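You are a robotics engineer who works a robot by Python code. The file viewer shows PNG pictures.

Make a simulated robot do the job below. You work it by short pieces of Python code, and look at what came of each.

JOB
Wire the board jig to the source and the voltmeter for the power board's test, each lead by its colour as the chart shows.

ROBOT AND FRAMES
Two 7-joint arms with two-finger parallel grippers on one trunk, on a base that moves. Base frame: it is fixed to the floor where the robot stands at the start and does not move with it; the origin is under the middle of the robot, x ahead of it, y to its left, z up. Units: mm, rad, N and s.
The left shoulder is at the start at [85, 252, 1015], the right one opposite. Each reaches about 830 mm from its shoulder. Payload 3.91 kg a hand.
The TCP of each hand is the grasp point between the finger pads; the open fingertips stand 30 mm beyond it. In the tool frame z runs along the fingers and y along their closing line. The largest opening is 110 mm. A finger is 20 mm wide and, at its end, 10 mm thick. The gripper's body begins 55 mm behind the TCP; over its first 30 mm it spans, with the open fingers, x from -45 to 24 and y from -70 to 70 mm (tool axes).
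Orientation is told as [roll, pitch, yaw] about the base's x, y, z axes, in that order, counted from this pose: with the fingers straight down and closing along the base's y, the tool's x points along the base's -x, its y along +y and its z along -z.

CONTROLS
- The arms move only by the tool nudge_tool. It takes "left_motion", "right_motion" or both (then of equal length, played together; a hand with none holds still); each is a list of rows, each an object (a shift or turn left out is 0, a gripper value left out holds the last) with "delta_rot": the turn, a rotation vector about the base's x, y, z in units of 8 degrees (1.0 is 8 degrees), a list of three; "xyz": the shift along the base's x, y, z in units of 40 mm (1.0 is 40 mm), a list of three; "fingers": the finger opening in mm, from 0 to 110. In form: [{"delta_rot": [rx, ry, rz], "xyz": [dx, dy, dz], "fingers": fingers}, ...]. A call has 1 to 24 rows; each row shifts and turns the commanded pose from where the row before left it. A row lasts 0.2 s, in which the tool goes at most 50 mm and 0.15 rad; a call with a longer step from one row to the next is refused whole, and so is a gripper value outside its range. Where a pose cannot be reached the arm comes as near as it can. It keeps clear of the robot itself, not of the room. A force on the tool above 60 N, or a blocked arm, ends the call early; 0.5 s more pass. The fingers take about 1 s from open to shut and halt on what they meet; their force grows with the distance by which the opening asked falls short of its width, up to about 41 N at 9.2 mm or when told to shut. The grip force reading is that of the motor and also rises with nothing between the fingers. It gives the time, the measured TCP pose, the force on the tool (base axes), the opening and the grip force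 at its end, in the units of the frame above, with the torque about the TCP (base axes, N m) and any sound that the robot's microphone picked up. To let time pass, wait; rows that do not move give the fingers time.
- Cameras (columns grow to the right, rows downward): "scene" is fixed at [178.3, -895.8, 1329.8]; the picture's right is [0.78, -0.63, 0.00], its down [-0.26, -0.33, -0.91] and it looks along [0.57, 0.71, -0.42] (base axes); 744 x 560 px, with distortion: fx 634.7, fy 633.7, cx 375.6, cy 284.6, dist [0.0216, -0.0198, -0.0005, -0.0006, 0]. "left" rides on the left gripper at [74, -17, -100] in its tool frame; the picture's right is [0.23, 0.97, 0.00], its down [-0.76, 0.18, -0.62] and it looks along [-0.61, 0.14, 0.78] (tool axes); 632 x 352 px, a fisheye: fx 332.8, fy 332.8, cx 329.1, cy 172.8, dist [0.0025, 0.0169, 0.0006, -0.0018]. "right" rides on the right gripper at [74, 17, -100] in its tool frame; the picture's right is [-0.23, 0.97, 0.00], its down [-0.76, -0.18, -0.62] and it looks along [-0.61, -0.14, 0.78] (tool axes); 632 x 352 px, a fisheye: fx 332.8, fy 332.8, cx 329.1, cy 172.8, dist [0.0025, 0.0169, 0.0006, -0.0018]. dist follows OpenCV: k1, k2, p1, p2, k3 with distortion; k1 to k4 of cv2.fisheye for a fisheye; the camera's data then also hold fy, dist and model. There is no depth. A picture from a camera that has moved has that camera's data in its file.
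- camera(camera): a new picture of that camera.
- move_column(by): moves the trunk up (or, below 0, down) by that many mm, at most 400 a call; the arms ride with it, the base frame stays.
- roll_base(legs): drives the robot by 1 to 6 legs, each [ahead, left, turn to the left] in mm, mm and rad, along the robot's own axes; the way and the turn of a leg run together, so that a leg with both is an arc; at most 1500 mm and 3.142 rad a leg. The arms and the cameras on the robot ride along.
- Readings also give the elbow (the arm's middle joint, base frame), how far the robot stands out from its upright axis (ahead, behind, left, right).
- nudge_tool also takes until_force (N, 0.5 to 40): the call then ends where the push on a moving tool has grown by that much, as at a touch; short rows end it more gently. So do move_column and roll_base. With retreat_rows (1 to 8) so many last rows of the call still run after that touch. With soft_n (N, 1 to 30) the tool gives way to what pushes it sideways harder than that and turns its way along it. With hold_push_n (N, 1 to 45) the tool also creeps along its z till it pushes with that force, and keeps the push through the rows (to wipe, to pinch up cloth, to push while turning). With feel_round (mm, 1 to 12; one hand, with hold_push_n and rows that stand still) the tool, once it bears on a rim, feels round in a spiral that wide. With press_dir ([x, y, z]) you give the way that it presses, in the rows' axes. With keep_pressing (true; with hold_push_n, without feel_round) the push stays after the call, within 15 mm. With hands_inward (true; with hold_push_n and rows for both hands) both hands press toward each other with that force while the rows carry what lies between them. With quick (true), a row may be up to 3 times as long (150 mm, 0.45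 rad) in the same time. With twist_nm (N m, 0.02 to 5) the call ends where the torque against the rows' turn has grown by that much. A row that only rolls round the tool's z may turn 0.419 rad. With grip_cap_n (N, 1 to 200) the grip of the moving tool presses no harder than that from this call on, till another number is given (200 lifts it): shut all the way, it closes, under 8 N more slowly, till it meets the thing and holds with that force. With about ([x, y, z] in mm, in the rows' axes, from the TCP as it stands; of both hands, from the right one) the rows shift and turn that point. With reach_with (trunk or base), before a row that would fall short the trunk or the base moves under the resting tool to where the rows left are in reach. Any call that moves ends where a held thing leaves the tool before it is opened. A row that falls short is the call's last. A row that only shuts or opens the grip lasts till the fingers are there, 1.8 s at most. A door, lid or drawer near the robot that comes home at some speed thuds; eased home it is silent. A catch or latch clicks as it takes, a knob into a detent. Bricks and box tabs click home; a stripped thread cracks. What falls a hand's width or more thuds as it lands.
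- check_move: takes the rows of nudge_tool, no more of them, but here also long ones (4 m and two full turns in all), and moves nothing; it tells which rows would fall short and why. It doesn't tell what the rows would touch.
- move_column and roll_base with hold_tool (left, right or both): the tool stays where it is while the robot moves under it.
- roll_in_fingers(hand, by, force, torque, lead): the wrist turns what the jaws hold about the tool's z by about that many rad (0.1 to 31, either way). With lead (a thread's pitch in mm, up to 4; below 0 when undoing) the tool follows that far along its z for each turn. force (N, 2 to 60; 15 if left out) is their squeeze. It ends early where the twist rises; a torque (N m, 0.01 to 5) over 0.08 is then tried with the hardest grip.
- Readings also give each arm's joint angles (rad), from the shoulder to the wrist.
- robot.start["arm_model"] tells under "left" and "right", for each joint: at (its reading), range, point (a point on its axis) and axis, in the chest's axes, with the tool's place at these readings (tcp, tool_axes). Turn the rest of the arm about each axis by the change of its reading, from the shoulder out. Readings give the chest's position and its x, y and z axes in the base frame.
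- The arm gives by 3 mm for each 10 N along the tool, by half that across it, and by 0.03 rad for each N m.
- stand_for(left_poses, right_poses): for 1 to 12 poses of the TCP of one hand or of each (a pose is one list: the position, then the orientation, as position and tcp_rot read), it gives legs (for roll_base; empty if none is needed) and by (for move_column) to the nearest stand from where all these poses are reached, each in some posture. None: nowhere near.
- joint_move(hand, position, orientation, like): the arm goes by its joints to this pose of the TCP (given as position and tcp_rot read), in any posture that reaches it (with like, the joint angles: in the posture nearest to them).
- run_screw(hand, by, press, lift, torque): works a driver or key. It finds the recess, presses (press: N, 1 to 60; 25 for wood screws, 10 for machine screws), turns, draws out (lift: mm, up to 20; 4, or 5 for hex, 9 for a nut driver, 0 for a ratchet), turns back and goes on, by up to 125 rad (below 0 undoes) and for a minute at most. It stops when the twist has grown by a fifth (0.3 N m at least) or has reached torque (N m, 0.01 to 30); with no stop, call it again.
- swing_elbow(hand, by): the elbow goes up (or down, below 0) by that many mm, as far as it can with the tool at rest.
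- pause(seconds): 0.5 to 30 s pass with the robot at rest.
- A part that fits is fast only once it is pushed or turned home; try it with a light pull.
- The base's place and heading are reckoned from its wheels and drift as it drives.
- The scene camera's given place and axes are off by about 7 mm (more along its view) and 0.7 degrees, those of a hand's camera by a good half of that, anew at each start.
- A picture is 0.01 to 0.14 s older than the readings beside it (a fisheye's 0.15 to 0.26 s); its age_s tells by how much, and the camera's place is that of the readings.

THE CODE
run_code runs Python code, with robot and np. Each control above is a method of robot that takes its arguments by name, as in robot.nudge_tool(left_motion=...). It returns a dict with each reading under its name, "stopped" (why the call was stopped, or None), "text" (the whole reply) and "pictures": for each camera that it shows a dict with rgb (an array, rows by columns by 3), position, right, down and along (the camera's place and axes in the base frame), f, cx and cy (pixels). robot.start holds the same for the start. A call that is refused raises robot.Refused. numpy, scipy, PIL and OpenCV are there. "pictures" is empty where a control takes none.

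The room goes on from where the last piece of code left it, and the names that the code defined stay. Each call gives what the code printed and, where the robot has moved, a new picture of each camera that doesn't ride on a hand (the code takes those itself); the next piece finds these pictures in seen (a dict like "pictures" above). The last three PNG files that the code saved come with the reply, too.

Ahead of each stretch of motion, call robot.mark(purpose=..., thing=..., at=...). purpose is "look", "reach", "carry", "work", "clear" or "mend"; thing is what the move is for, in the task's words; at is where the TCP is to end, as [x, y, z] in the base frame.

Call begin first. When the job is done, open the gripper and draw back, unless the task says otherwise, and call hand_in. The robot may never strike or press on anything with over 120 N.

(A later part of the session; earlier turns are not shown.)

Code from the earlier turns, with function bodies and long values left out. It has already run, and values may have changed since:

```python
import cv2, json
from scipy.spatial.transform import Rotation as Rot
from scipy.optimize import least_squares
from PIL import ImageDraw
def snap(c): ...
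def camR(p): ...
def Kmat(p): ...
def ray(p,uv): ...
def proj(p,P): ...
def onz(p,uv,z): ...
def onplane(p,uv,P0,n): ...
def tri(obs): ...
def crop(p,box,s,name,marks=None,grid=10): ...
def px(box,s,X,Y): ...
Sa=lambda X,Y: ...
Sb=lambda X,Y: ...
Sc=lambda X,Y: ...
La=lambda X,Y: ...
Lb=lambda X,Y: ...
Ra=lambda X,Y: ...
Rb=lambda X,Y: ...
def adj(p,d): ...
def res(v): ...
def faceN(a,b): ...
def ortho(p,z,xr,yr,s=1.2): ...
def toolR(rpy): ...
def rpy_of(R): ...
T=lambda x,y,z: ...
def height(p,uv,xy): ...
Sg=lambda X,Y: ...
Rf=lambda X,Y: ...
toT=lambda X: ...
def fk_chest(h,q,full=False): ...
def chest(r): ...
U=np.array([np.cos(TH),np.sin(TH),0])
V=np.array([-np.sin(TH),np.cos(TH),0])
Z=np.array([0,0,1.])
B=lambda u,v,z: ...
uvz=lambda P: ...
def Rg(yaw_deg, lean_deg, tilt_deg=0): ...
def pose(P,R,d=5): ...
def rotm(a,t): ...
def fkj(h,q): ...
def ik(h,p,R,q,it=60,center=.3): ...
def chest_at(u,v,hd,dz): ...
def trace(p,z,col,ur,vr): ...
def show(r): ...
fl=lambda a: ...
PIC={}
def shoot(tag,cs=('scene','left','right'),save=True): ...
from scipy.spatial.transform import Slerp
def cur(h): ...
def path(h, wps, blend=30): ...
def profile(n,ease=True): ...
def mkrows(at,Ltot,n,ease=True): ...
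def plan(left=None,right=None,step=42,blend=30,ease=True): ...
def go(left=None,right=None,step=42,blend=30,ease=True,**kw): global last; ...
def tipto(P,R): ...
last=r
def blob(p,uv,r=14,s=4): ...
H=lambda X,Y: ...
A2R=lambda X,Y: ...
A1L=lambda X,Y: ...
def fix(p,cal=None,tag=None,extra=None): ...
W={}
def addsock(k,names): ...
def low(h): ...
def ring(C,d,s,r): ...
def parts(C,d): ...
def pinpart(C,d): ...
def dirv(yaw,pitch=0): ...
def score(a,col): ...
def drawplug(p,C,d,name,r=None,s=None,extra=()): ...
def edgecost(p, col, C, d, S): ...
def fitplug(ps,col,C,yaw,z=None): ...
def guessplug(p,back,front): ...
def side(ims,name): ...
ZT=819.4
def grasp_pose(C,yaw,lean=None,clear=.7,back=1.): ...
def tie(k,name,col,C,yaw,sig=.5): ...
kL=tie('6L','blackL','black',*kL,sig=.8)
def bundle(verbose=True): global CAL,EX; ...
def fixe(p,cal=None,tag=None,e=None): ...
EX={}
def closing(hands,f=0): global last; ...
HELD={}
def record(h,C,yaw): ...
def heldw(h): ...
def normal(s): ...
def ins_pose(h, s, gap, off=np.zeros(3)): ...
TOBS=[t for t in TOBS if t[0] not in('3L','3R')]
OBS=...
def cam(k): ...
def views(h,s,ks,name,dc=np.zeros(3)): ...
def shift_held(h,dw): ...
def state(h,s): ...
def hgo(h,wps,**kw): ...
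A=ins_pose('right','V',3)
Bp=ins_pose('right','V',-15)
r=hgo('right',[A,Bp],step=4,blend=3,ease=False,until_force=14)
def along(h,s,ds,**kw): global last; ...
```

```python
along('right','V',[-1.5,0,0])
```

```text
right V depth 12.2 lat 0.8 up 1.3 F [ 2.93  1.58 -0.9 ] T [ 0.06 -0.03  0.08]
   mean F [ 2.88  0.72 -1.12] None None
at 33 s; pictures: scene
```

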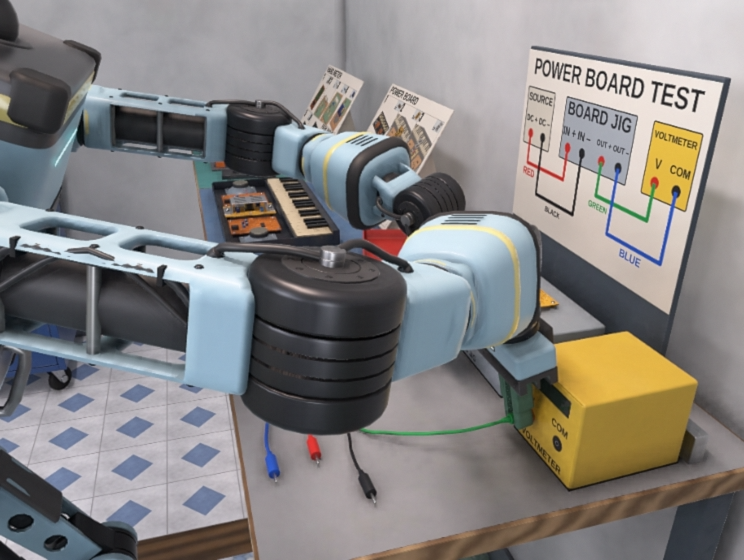

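```python
def insert(h,s,what,depth=16.5):
    A=ins_pose(h,s,3);Bp=ins_pose(h,s,-depth)
    robot.mark(purpose='work',thing=what,at=fl(ins_pose(h,s,-12.5)[0]))
    r=hgo(h,[A,Bp],step=4,blend=3,ease=False,until_force=16)
    state(h,s);return r
def pullcheck(h,s,what,k=2.35,target=3.):
    F=np.array(last[h+'_force'])@normal(s);d=(target-F)/k
    robot.mark(purpose='work',thing=what+', light pull',at=fl(cur(h)[0]))
    along(h,s,[-d*.6,-d*.4,0,0])
def shootq(tag):
    shoot(tag,('left','right','scene'),save=False)
r=insert('left','OUT+','green plug into OUT+')
shootq('10');views('left','OUT+',['10L','10R'],'a.png')
```

```text
left uvz [846.8 -56.  888.2] rpy [  0.3 -10.8 -21.3] F [-10.6   4.3  -1.6] gap 11.2 gf 40.8 q [1.845, -0.124, -1.621, 0.759, -1.803, 1.332, -2.213]
right uvz [ 834.2 -231.9  888.2] rpy [  0.1 -12.4 -19.8] F [ 5.5  1.7 -2.4] gap 11.5 gf 41.1 q [1.869, 0.592, -1.656, 1.393, -1.801, 1.25, -2.325]
t 34.9 stopped None {"left joints allow a turn about the tool's z of": [0.698, -5.236], 'heard': 'snap'}
left OUT+ depth 12.2 lat 0.2 up 0.4 F [-10.61   4.33  -1.6 ] T [0.1  0.27 0.11]
10L (248, 96) 4 offset 0
10R (574, 74) 6 offset 560
left tip-socket [12.2   0.21  0.36] dir [ 1.    0.   -0.02]
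at 35 s; pictures: scene, a.png
```

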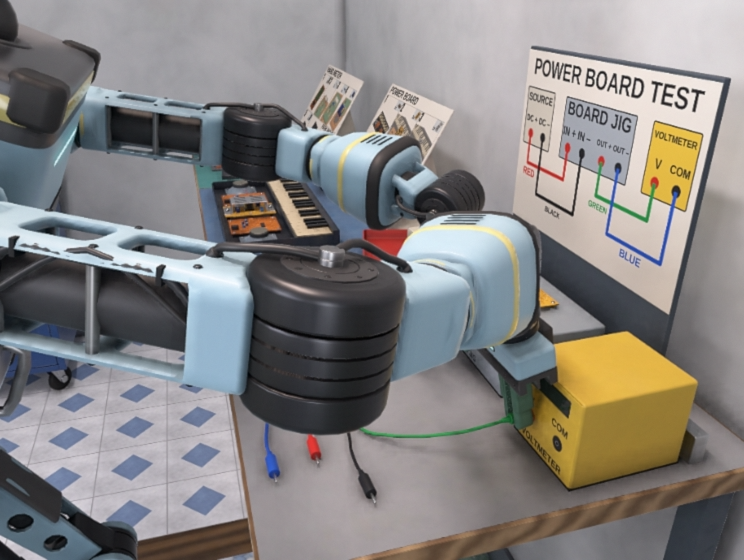

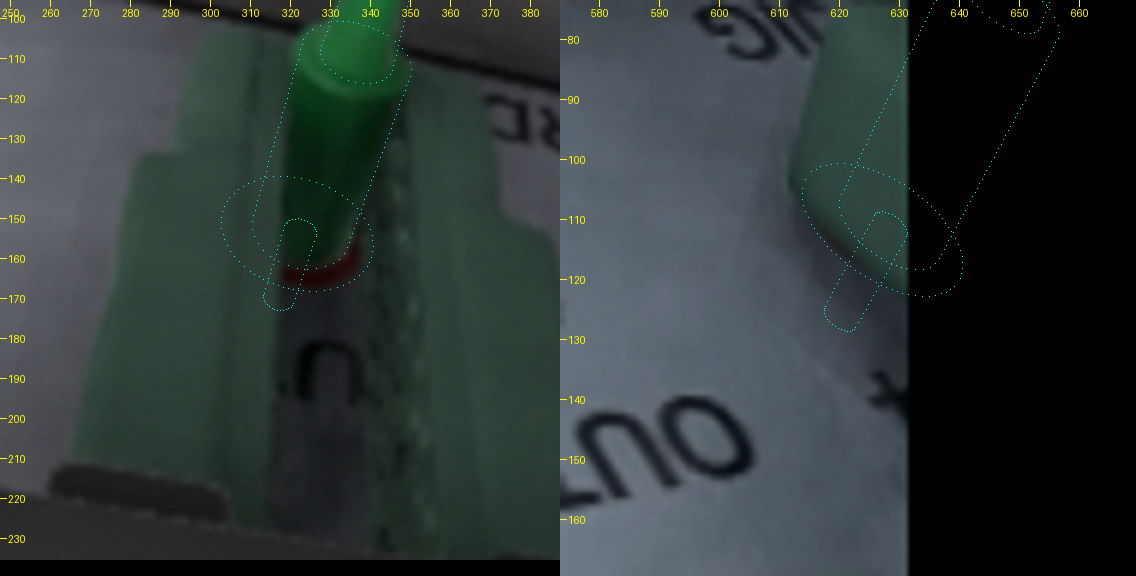

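```python
robot.mark(purpose='work',thing='green plug in OUT+, light pull',at=fl(cur('left')[0]))
n=normal('OUT+');m=normal('V')
last=robot.nudge_tool(left_motion=[{'xyz':fl(n*d/40)} for d in(-3.3,-2.2,0,0)],right_motion=[{'xyz':fl(m*d/40)} for d in(1.2,0,0,0)])
state('left','OUT+');state('right','V');print(last.get('heard'),uvz(np.array(last['left_mean force'])),uvz(np.array(last['right_mean force'])))
PIC['11S']=dict(snap('scene'),cam='scene')
crop(PIC['11S'],(240,400,440,520),6,'a.png')
kRs=fitplug([fix(PIC['11S'])],'black',W['blackR'],np.radians(-108))
kR0=fitplug([fix(PIC['0S'])],'black',W['blackR'],np.radians(-113))
```

```text
left OUT+ depth 12.2 lat 0.2 up 0.3 F [ 2.5  1.3 -2.2] T [0.03 0.   0.06]
right V depth 12.2 lat 0.9 up 1.2 F [ 2.18 -1.19  0.7 ] T [-0.01 -0.07 -0.03]
None [ 2.29  2.67 -2.13] [ 1.48 -0.69  0.83]
black uvz [ 646.82 -253.64  825.4 ] yaw -109.1 rel bench -87.7
black uvz [ 647.07 -251.48  825.4 ] yaw -115.9 rel bench -94.5
at 36 s; pictures: scene, a.png
```

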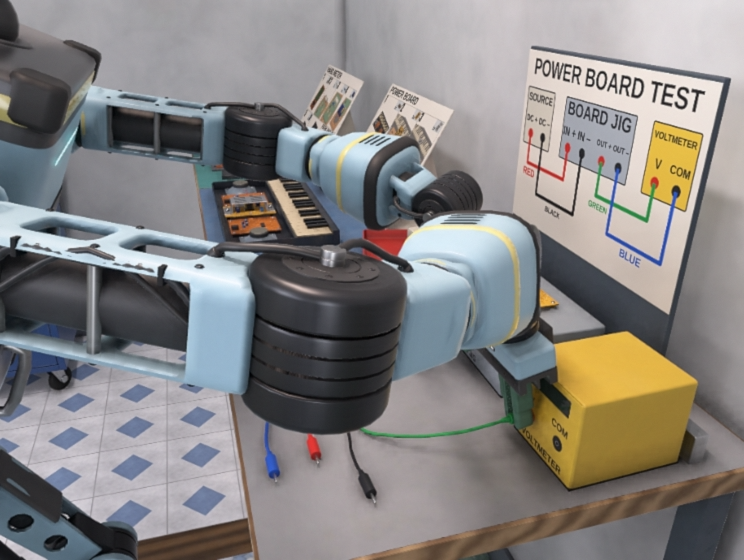

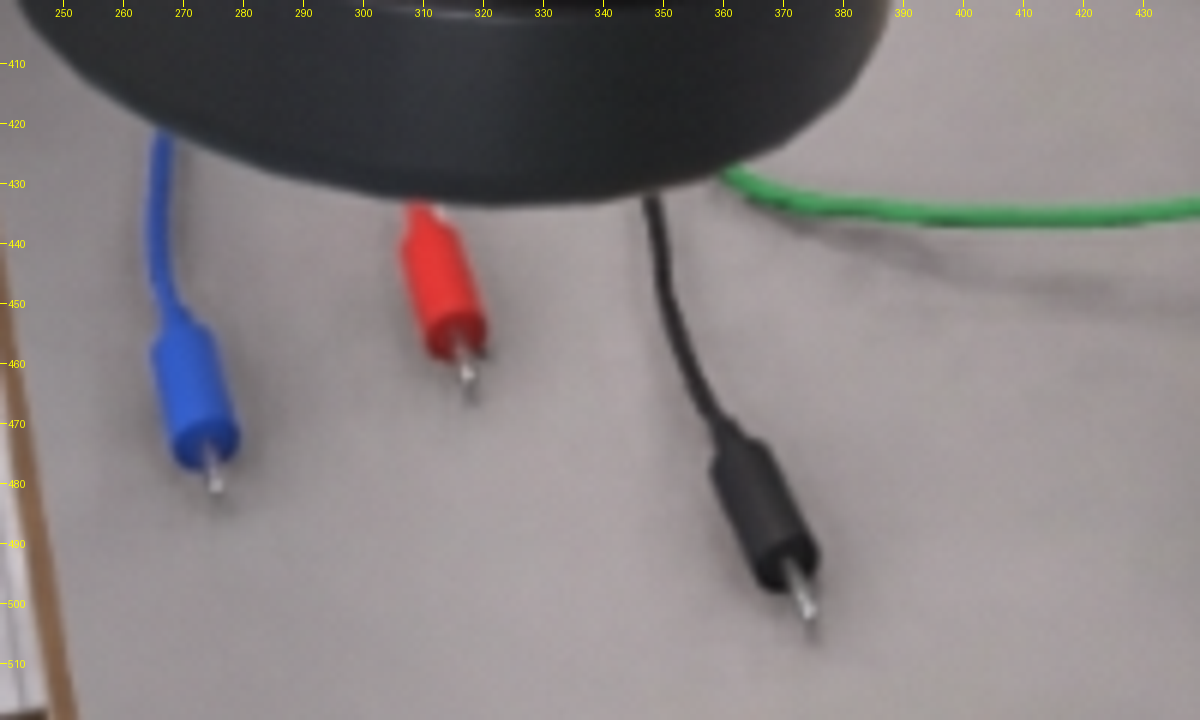

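```python
def release_rows(h,f=32): return [{'fingers':f},{'fingers':f}]
def go_after_open(left=None,right=None,step=42,blend=20,opens=('left','right'),**kw):
    global last
    m=plan(left,right,step,blend)
    for h in('left','right'):
        if h+'_motion' in m: m[h+'_motion']=(release_rows(h) if h in opens else [{'xyz':[0,0,0]}]*2)+m[h+'_motion']
    n=len(next(iter(m.values())));print('rows',n)
    for i in range(0,n,24):
        last=robot.nudge_tool(**{k:v[i:i+24] for k,v in m.items()},**kw)
        if last['stopped']: break
    show(last);return last
kL=fitplug([cam('6L')],'black',*kL);kR=kRs
GL=grasp_pose(*kL);GR=grasp_pose(*kR)
pl_,Rl=cur('left');pr_,Rr=cur('right')
wl=[(pl_+32*Z-10*U,Rl,32),(pl_+36*Z-60*U+20*V,Rg(-10,12),32),(GL[0]+30*Z,GL[1],32)]
wr=[(pr_+32*Z-10*U,Rr,32),(pr_+36*Z-60*U-10*V,Rg(-35,12),32),(GR[0]+30*Z,GR[1],32)]
print(robot.check_move(**plan(left=wl,right=wr))['text'])
robot.mark(purpose='clear',thing='green lead',at=fl(pr_+32*Z-10*U))
last=robot.nudge_tool(left_motion=release_rows('left'),right_motion=release_rows('right'));show(last)
robot.mark(purpose='reach',thing='black lead plugs',at=fl(GR[0]))
r=go(left=wl,right=wr,step=42,blend=16)
shoot('12',('left','right'))
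```

```text
black uvz [681.63 207.91 825.4 ] yaw 64.2 rel bench 85.6
every row is in reach
left uvz [844.6 -57.7 887.8] rpy [  0.2 -11.6 -21.5] F [ 0.6 -0.9 -0.2] gap 32.5 gf 0.1 q [1.847, -0.108, -1.628, 0.801, -1.815, 1.325, -2.187]
right uvz [ 834.2 -232.3  887.2] rpy [  0.1 -12.1 -19.8] F [-0.  -0.4 -0.4] gap 32.4 gf 0.1 q [1.869, 0.588, -1.658, 1.393, -1.801, 1.255, -2.321]
t 36.6 stopped None {'left_mean force': [1.01, 0.49, -1.03], 'right_mean force': [0.51, -0.52, 0.26], "left joints allow a turn about the tool's z of": [0.698, -5.236], "right joints allow a turn about the tool's z of": [5.411, -0.698]}
left uvz [680.6 202.5 880.1] rpy [  0.2 -12.   63.9] F [ 0.7  0.7 -0.5] gap 32.5 gf 0.0 q [1.817, 0.738, -1.642, 1.909, -1.847, 1.625, -0.456]
right uvz [ 647.4 -247.7  882.3] rpy [   0.2  -11.8 -108.8] F [-0.3 -0.  -0.7] gap 32.4 gf 0.0 q [1.815, 0.798, -1.66, 2.04, -1.857, 1.627, -0.356]
t 40.1 stopped None {"left joints allow a turn about the tool's z of": [2.618, -3.491], "right joints allow a turn about the tool's z of": [3.491, -2.618]}
at 40 s; pictures: scene, left.png, right.png
```

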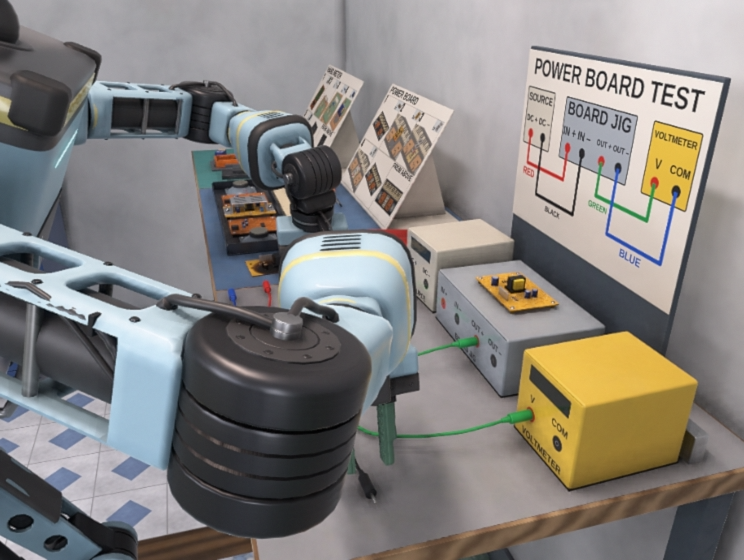

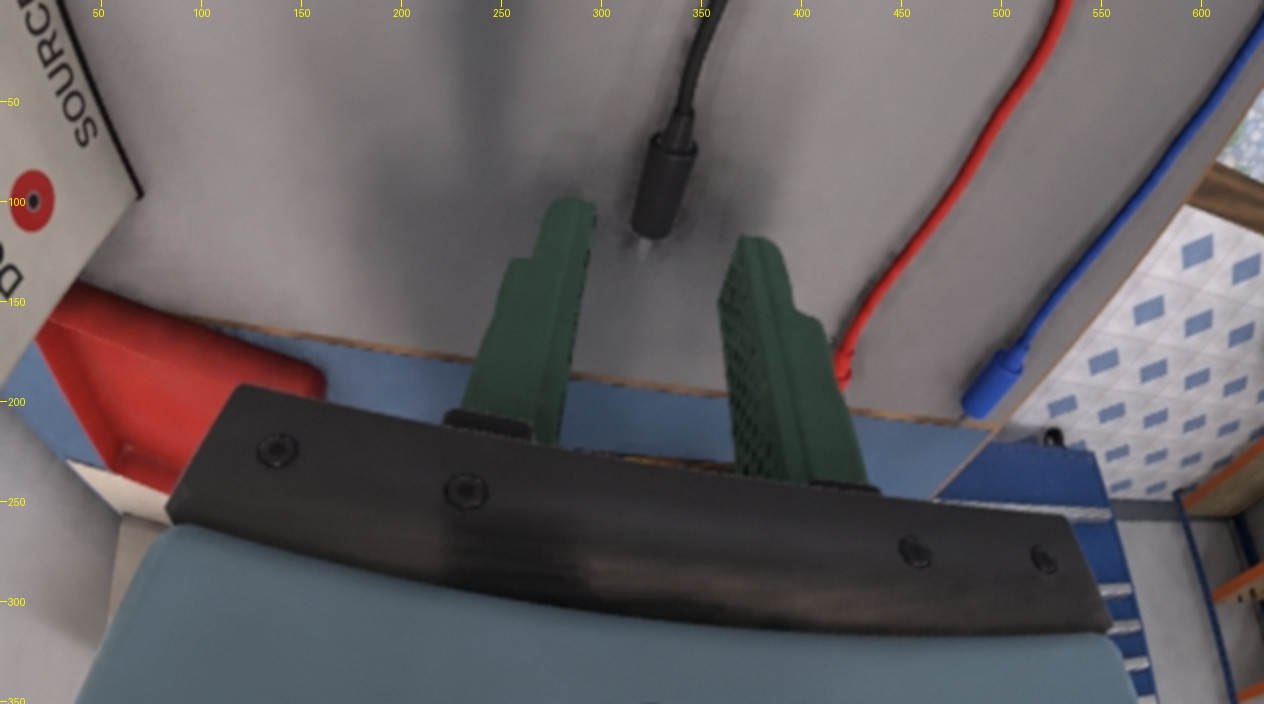

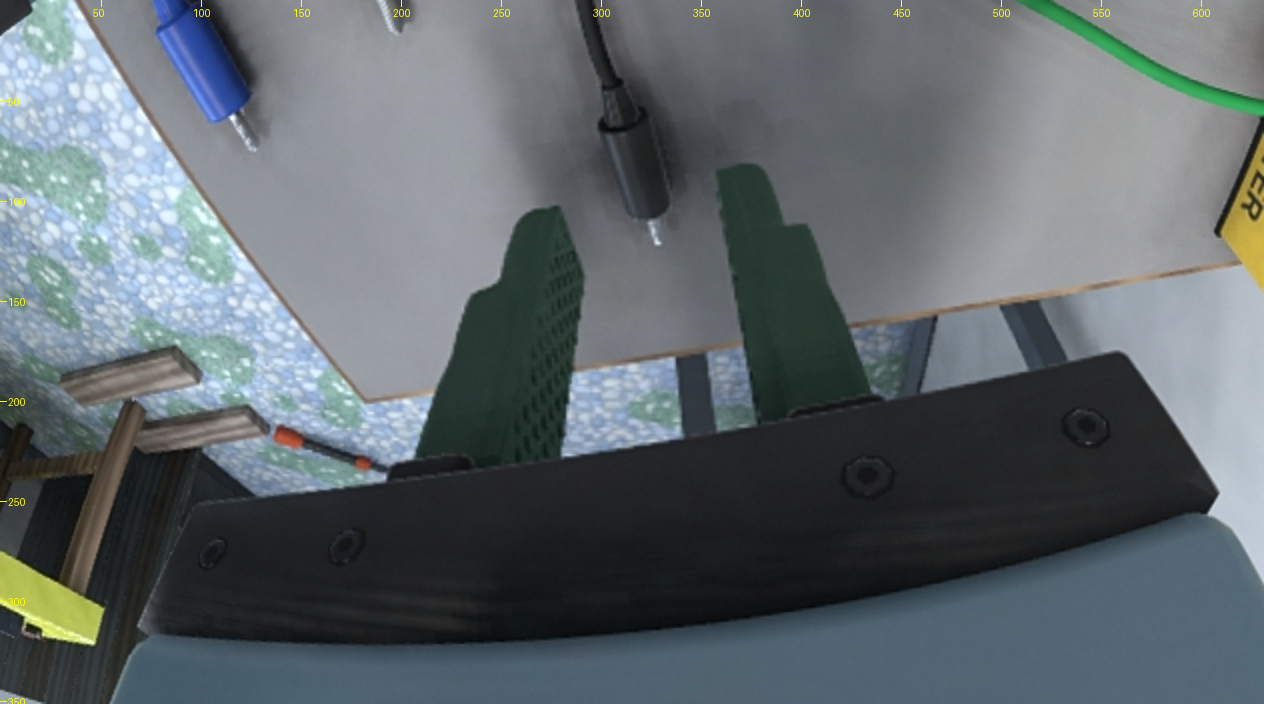

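```python
pl=cam('12L');pr=cam('12R')
kL=fitplug([pl],'black',*kL);kR=fitplug([pr],'black',*kR)
side([drawplug(pl,kL[0],dirv(kL[1]),None),drawplug(pr,kR[0],dirv(kR[1]),None)],'a.png')
print(uvz(onplane(pl,H(33,201),W['DC+'],normal('DC+'))-W['DC+']))
bR=fitplug([pr],'blue',W['blueR'],np.radians(-111));bL=fitplug([pl],'blue',W['blueL'],np.radians(66))
```

```text
black uvz [680.38 207.08 825.4 ] yaw 64.1 rel bench 85.5
black uvz [ 649.42 -256.78  825.4 ] yaw -122.5 rel bench -101.1
[-0.14  1.9  -2.34]
blue uvz [ 552.23 -196.7   825.4 ] yaw -111.3 rel bench -89.9
blue uvz [544.63 269.71 825.4 ] yaw 69.7 rel bench 91.1
at 40 s; pictures: a.png
```

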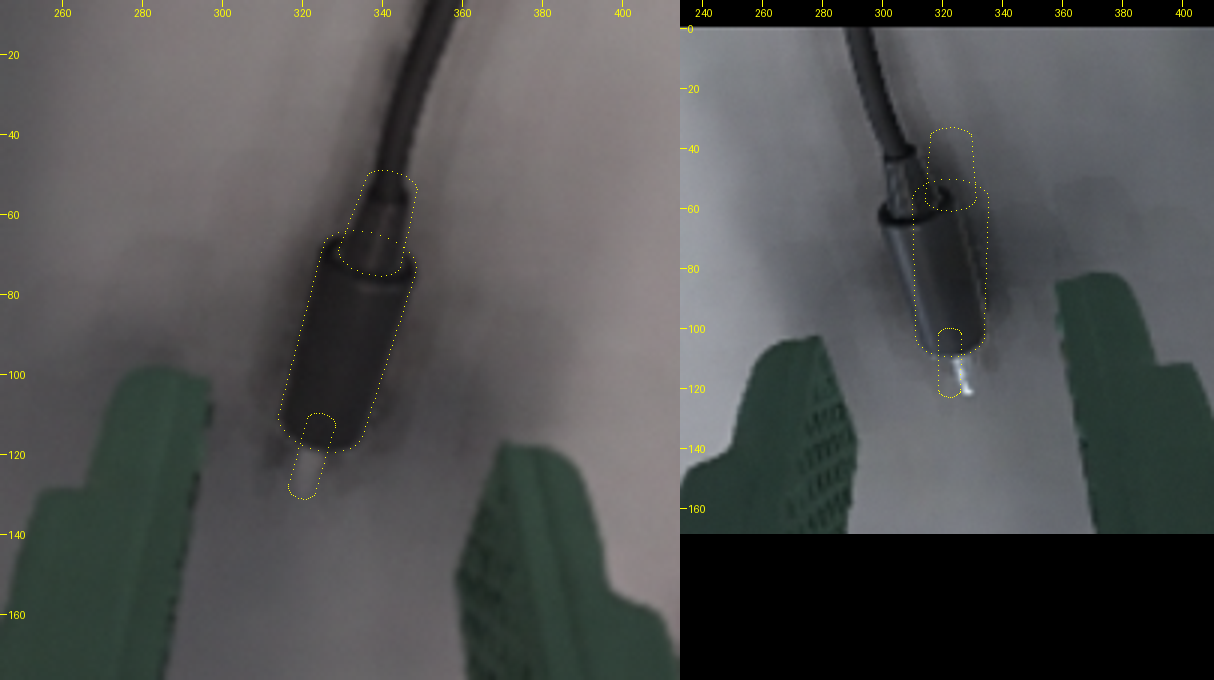

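```python
tp_=onz(pr,(327.5,119.8),ZT+6);tl_=onz(pr,(304.5,41.5),ZT+6);dd=(tp_-tl_);print(np.linalg.norm(dd));dd/=np.linalg.norm(dd)
kR=(((tp_-26*dd)+(tl_+24*dd))/2,np.arctan2(dd[1],dd[0]));print(uvz(kR[0]),np.degrees(kR[1]))
drawplug(pr,kR[0],dirv(kR[1]),'a.png')
def grip_both(fL,fR,what,lean=None,clear=.5):
    global GL,GR
    GL=grasp_pose(*fL,clear=clear,lean=lean);GR=grasp_pose(*fR,clear=clear,lean=lean)
    robot.mark(purpose='reach',thing=what,at=fl(GR[0]))
    go(left=[(GL[0]+12*Z,GL[1],28),(GL[0],GL[1],28)],right=[(GR[0]+12*Z,GR[1],28),(GR[0],GR[1],28)],step=18,blend=6)
    print(low('left'),low('right'),uvz(GL[0]),uvz(GR[0]))
    closing(['left','right']);print(low('left'),low('right'))
    record('left',*fL);record('right',*fR);HELD['left'][0][1]=1.2;HELD['right'][0][1]=1.4
grip_both(kL,kR,'black lead plugs')
shootq('13')
side([drawplug(cam('13'+h[0].upper()),*heldw(h),None,r=70,s=5) for h in('left','right')],'b.png')
```

```text
50.233375878881695
[ 646.25 -257.28  825.4 ] -109.70135411245295
left uvz [680.2 200.5 853.9] rpy [ -0.3 -11.9  64.6] F [0.1 0.  0.6] gap 28.5 gf 0.1 q [1.768, 0.726, -1.663, 1.883, -1.902, 1.58, -0.442]
right uvz [ 645.4 -251.   852.4] rpy [   0.1  -12.3 -109.7] F [ 0.2 -0.1  2. ] gap 28.4 gf 0.1 q [1.763, 0.785, -1.688, 2.004, -1.916, 1.59, -0.349]
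t 41.0 stopped None {"left joints allow a turn about the tool's z of": [2.618, -3.665], "right joints allow a turn about the tool's z of": [3.491, -2.618]}
822.3669004413339 820.9100068833945 [679.87 200.59 851.32] [ 646.06 -250.77  851.32]
left dz -2.0
right dz -0.7100068833946125
left uvz [679.8 200.6 851.6] rpy [ -0.3 -11.9  64.6] F [-0.5 -0.2  2.1] gap 11.5 gf 41.3 q [1.766, 0.726, -1.665, 1.883, -1.904, 1.578, -0.442]
right uvz [ 644.8 -250.8  852.3] rpy [   0.1  -12.3 -110.1] F [-2.3  1.   3.2] gap 11.3 gf 40.6 q [1.761, 0.785, -1.688, 2.004, -1.913, 1.59, -0.34]
t 41.8 stopped None {'left_mean force': [-0.4, 0.17, 1.44], 'right_mean force': [-1.77, 0.51, 3.58], "left joints allow a turn about the tool's z of": [2.618, -3.665], "right joints allow a turn about the tool's z of": [3.491, -2.618]}
820.108492973456 820.826713168598
left held [-1.02  0.   26.99] 11.862465683498492
right held [-0.59  0.   27.67] 12.319391598392038
at 42 s; pictures: scene, a.png, b.png
```

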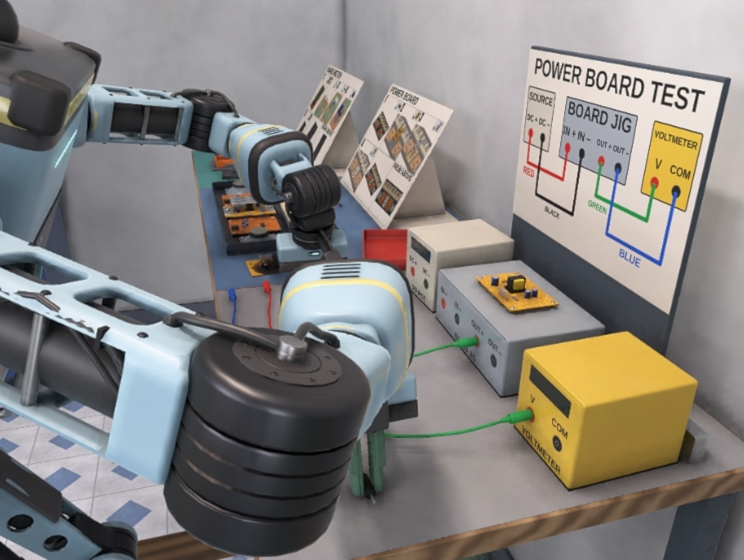

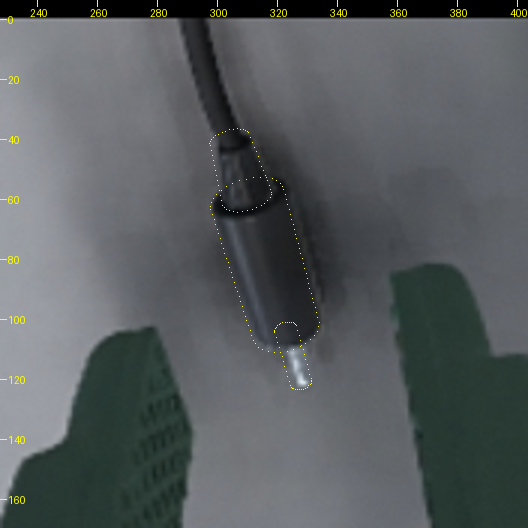

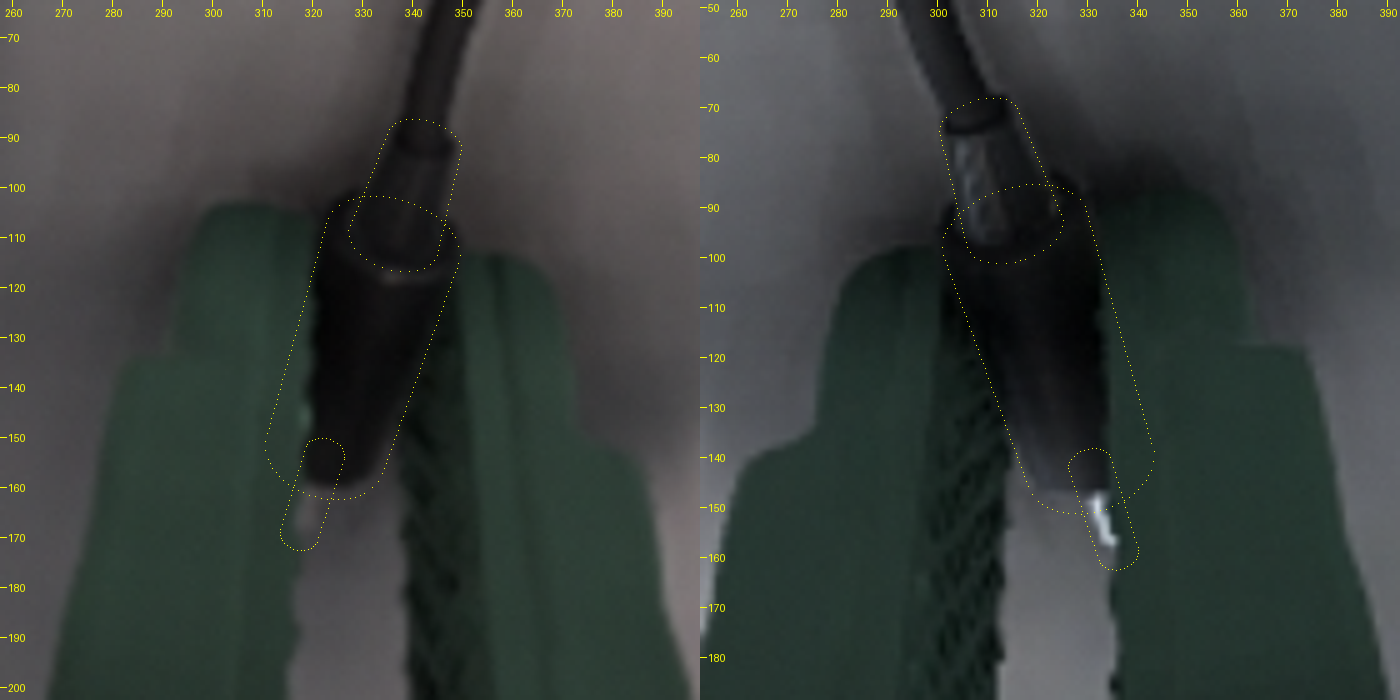

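```python
def setz(h,z,back=0.):
    c,d=HELD[h];cp_=np.array([74,-17 if h=='left' else 17,-100.]);t=(z-cp_[2])/(c[2]-cp_[2]);c2=cp_+(c-cp_)*t;c2[1]=c[1];HELD[h]=(c2-back*d,d);print(h,HELD[h][0])
setz('left',26.5);setz('right',26.6,1.3);HELD['right'][0][1]=1.0
def carry_wps(sL,sR,offL=np.zeros(3),offR=np.zeros(3),hL=80,hR=105):
    pl_,Rl=cur('left');pr_,Rr=cur('right')
    IL=ins_pose('left',sL,10,offL);IR=ins_pose('right',sR,10,offR)
    mid=lambda Ra,Rb,t:Slerp([0,1],Rot.from_matrix([Ra,Rb]))(t).as_matrix()
    def one(p,R,I,s,hh):
        a=p+Z*hh*.6;e=I[0]-normal(s)*25
        m=a+(e-a)*.55;m+=U*((e-m)@U)*.6;m[2]=p[2]+hh
        return [(a,mid(R,I[1],.05)),(m,mid(R,I[1],.7)),(e+6*Z,I[1]),I]
    return one(pl_,Rl,IL,sL,hL),one(pr_,Rr,IR,sR,hR)
wl,wr=carry_wps('DC-','IN-')
print(robot.check_move(**plan(left=wl,right=wr,step=40))['text'])
for dv in(10,20,40):
    wl,wr=carry_wps('DC-','IN-',offL=-V*dv)
    print(132-dv,robot.check_move(**plan(left=wl,right=wr,step=40))['text'])
```

```text
left [-0.73  1.2  26.5 ]
right [ 1.3   1.4  26.32]
every row is in reach
122 every row is in reach
112 every row is in reach
92 every row is in reach
at 42 s; pictures: scene
```

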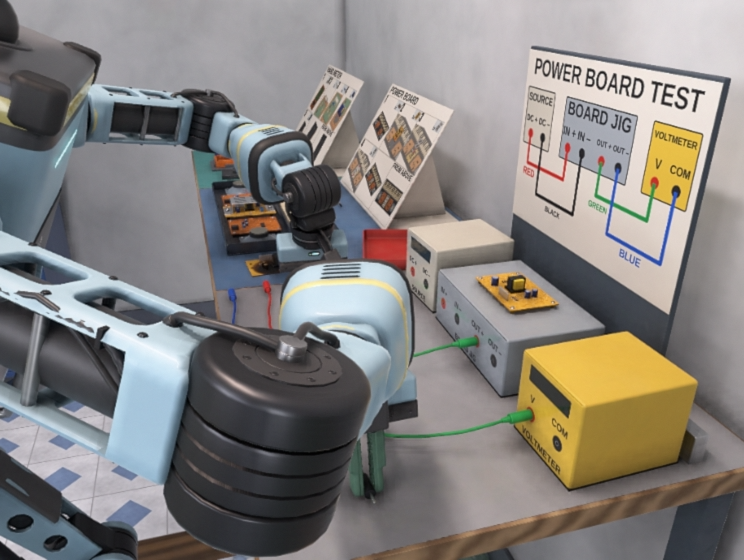

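```python
wl,wr=carry_wps('DC-','IN-',offL=V*48-U*6)
print([uvz(w[0]).round() for w in wl],[uvz(w[0]).round() for w in wr])
robot.mark(purpose='carry',thing='black lead plugs',at=fl(wr[-1][0]))
r=go(left=wl,right=wr,step=36,blend=30)
shoot('14')
```

```text
[array([680., 201., 900.]), array([773., 194., 932.]), array([793., 189., 893.]), array([818., 191., 887.])] [array([ 645., -251.,  915.]), array([ 773., -105.,  957.]), array([802.,  14., 893.]), array([827.,  14., 887.])]
left uvz [819.  190.8 886.2] rpy [  0.3 -12.3 -17.5] F [-0.6 -0.   0.3] gap 11.4 gf 41.2 q [1.864, 0.618, -1.648, 1.48, -1.845, 1.292, -2.155]
right uvz [826.8  13.2 886.2] rpy [  0.  -12.  -21.4] F [-0.7 -0.8 -0.2] gap 11.3 gf 41.5 q [1.857, -0.033, -1.648, 0.983, -1.831, 1.328, -2.087]
t 45.9 stopped None {"left joints allow a turn about the tool's z of": [0.873, -5.76], "right joints allow a turn about the tool's z of": [5.236, -0.873]}
at 46 s; pictures: scene, scene.png, left.png, right.png
```

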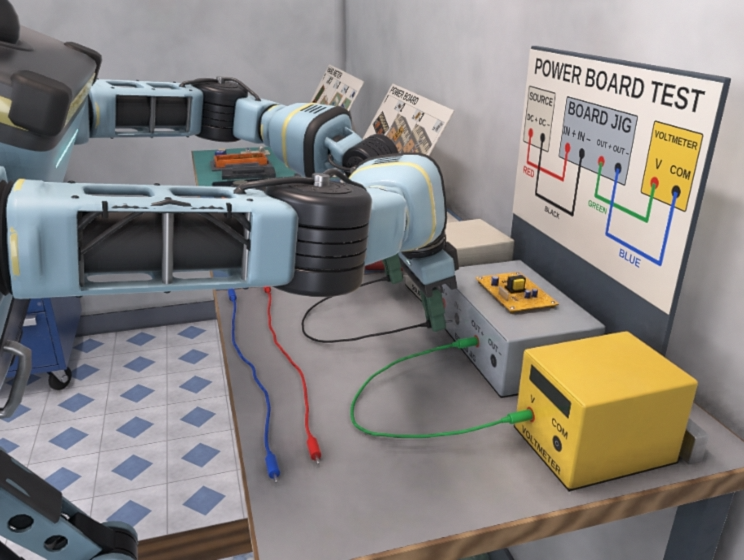

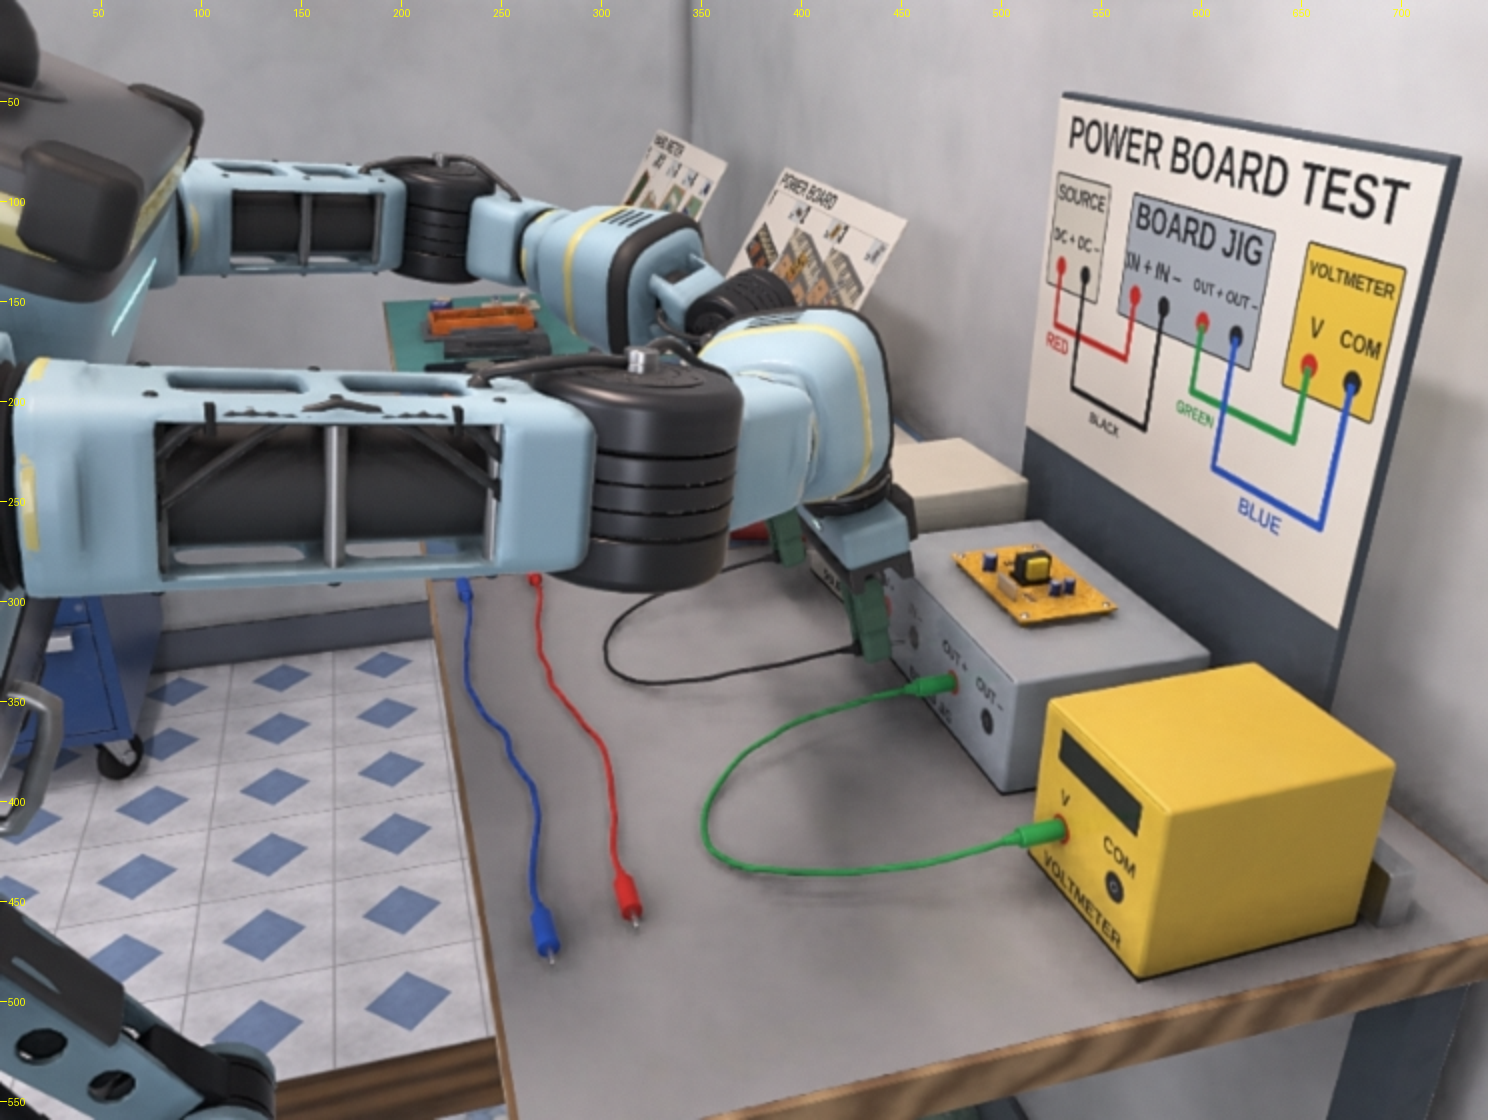

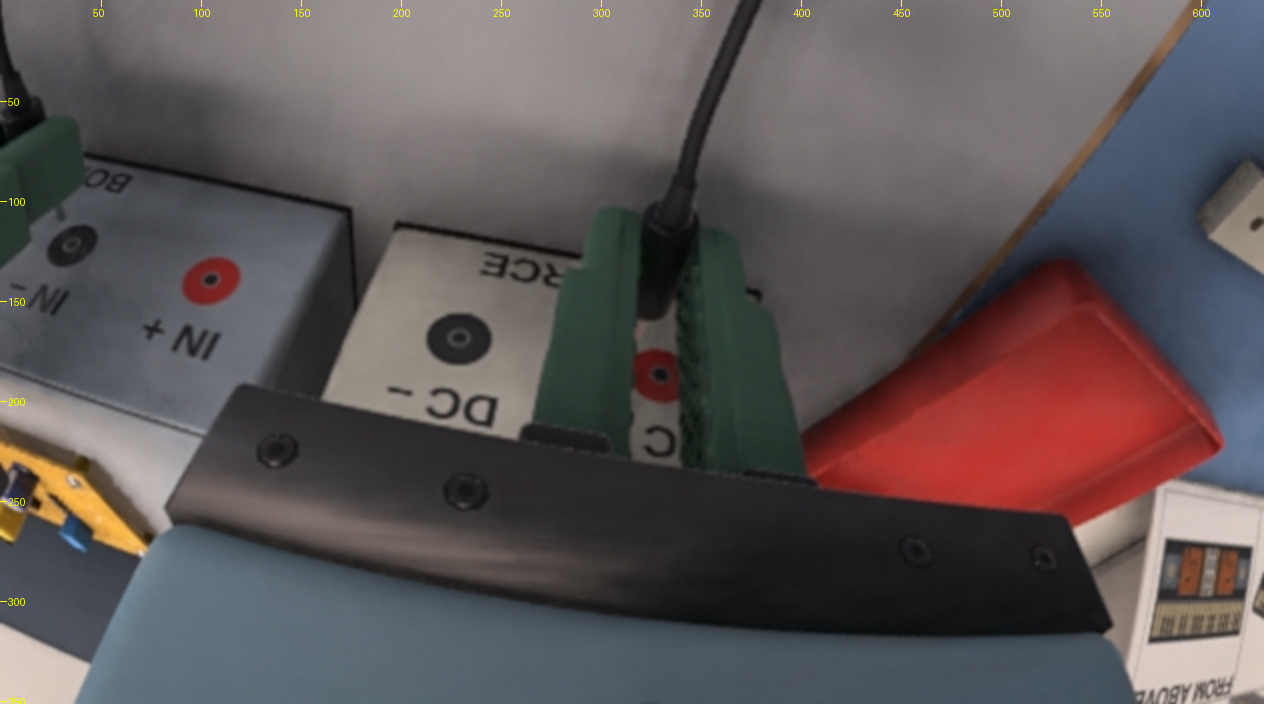

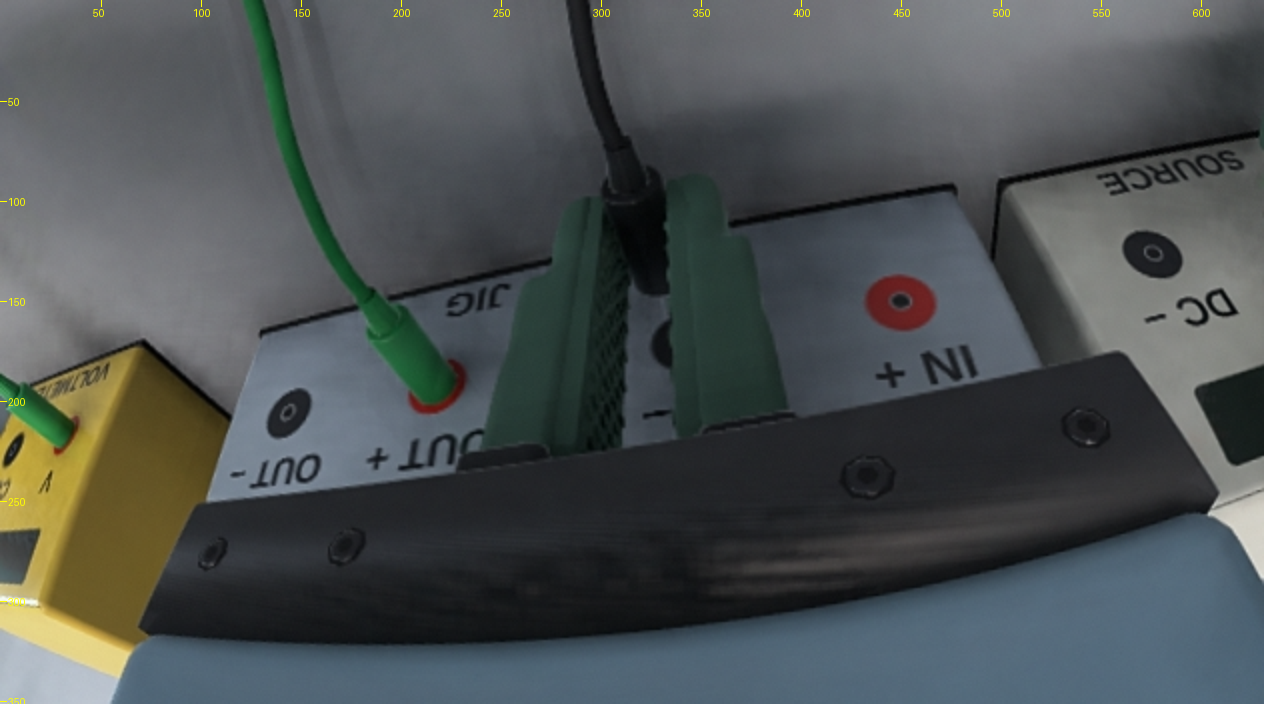

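```python
def register(k,auto=(),manual={}):
    p=fix(PIC[k]);ob=[]
    for n in auto:
        uv=proj(p,W[n]);rr=int(13*p['f']/np.linalg.norm(W[n]-p['position']))+3
        c,a=blob(PIC[k],uv,r=rr)
        if c is not None and np.linalg.norm(c-uv)<7: ob.append((n,c))
        else: print('miss',n,uv,c)
    ob+=[(n,np.array(uv)) for n,uv in manual.items()]
    Pw=np.array([W[n] for n,_ in ob]);UV=np.array([c for _,c in ob])
    f=lambda e:np.r_[((proj(fixe(PIC[k],None,k,e),Pw)-UV)/.4).ravel(),e/[.7,.7,.7,.002,.002,.002]]
    s=least_squares(f,np.zeros(6),x_scale=[1,1,1,.003,.003,.003]);EX[k]=s.x
    print(k,'corr uvz',uvz(s.x[:3]),np.degrees(s.x[3:]),'res px',(s.fun[:-6]*.4).round(1))
CORR={'left':np.zeros(6),'right':np.zeros(6)}
def heldw(h):
    p,R=cur(h);e=CORR[h];R=Rot.from_rotvec(e[3:]).as_matrix()@R;return p+e[:3]+R@HELD[h][0],R@HELD[h][1]
register('14L',['IN+','DC-'],{'IN-':H(72.5,245),'DC+':H(660.5,374.5)});register('14R',['OUT-','IN+','DC-'])
CORR['left']=EX['14L'];CORR['right']=EX['14R']
views('right','IN-',['14R','14L','14S'],'a.png')
```

```text
14L corr uvz [-1.97  0.06  0.01] [-0.06  0.05 -0.06] res px [-0.2 -0.3  0.2 -0.3 -0.4  0.3  0.2  0.1]
14R corr uvz [-0.69 -0.42 -1.03] [-0.17  0.1   0.05] res px [-0.1  0.3  0.2 -0.3 -0.3 -0.1]
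14R (259, 75) 4 offset 0
14L (-21, 54) 6 offset 600
14S (428, 301) 15 offset 1188
right tip-socket [-10.64  -1.4   -1.86] dir [ 1.    0.   -0.01]
at 46 s; pictures: a.png
```

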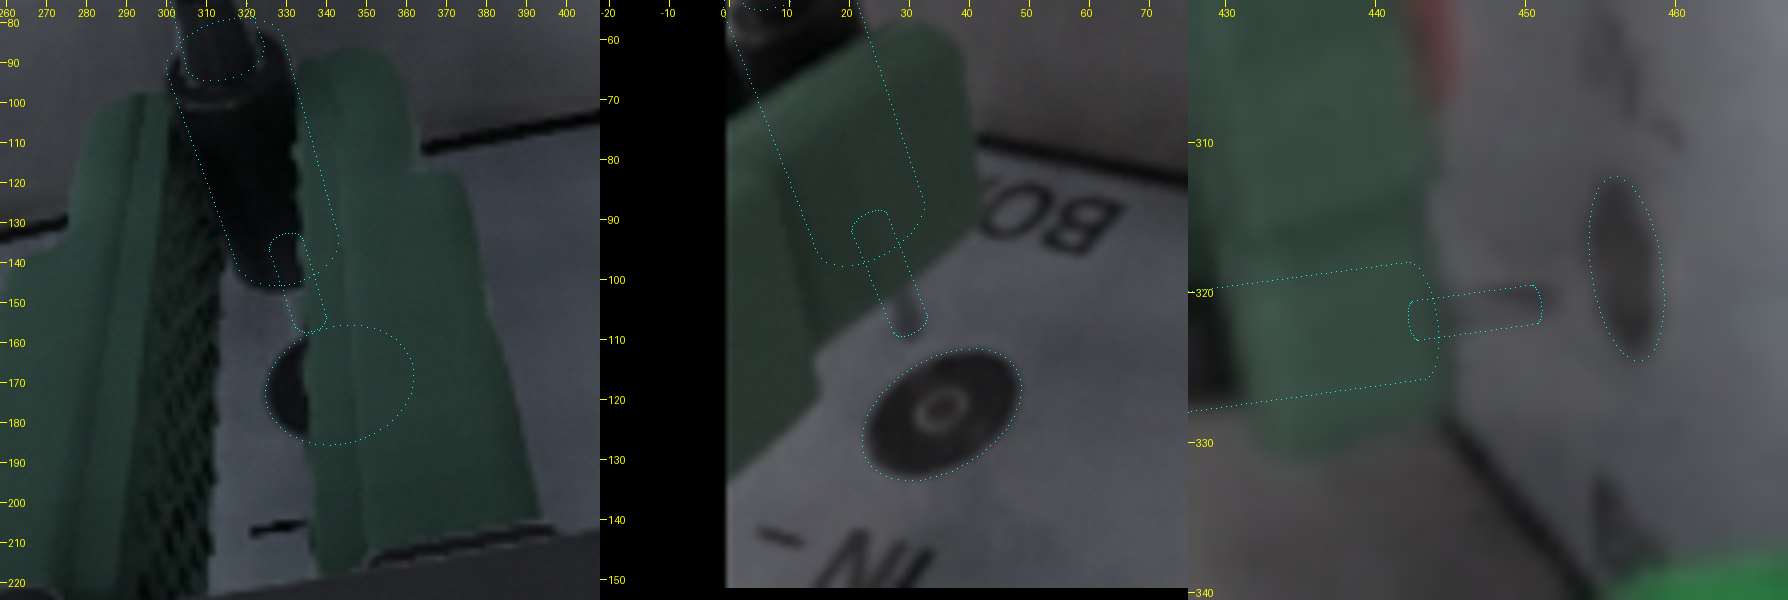

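```python
shift_held('right',.3*Z)
def insert(h,s,what,depth=16.5):
    # move relative to the registered pose of the pin
    C,d=heldw(h);tip=C+27*d;p,R=cur(h);n=normal(s);Rt=ins_pose(h,s,0)[1]
    if Rot.from_matrix(Rt@R.T).magnitude()<np.radians(1): Rt=R
    tl=HELD[h][0]+27*HELD[h][1];base=p+R@tl-Rt@tl
    A=(base+W[s]-n*3-tip,Rt);Bp=(base+W[s]+n*depth-tip,Rt)
    robot.mark(purpose='work',thing=what,at=fl(Bp[0]-n*4))
    r=hgo(h,[A,Bp],step=4,blend=3,ease=False,until_force=16)
    state(h,s);return r
r=insert('right','IN-','black plug into IN-')
if 'snap' in str(r.get('heard')): pullcheck('right','IN-','black plug in IN-')
shootq('15');register('15L',['IN+','DC-']);views('right','IN-',['15R','15L','15S'],'a.png')
```

```text
left uvz [816.2 190.1 887.5] rpy [  0.3 -12.3 -17.5] F [-0.2 -0.1  0.7] gap 11.4 gf 41.0 q [1.864, 0.618, -1.648, 1.482, -1.847, 1.292, -2.154]
right uvz [849.1  15.5 888.6] rpy [ -0.3 -11.3 -21.4] F [-14.4  -3.8   1.3] gap 11.3 gf 41.3 q [1.852, -0.129, -1.63, 0.749, -1.796, 1.321, -2.229]
t 47.7 stopped None {"right joints allow a turn about the tool's z of": [5.236, -0.698], 'heard': 'snap'}
right IN- depth 11.4 lat 0.7 up 0.5 F [-14.4   -3.82   1.3 ] T [-0.1   0.21 -0.1 ]
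right IN- depth 11.3 lat 0.7 up 0.6 F [ 4.19 -1.37 -0.6 ] T [-0.03 -0.09 -0.04]
   mean F [ 3.21 -0.88 -0.81] None None
15L corr uvz [-0.81  0.24 -0.22] [-0.    0.02 -0.03] res px [-0.3 -0.1  0.3 -0.1]
15R (258, 76) 3 offset 0
15L (-10, 84) 6 offset 456
15S (441, 297) 15 offset 1020
right tip-socket [11.32  0.74  0.6 ] dir [ 1.  0. -0.]
at 49 s; pictures: scene, a.png
```

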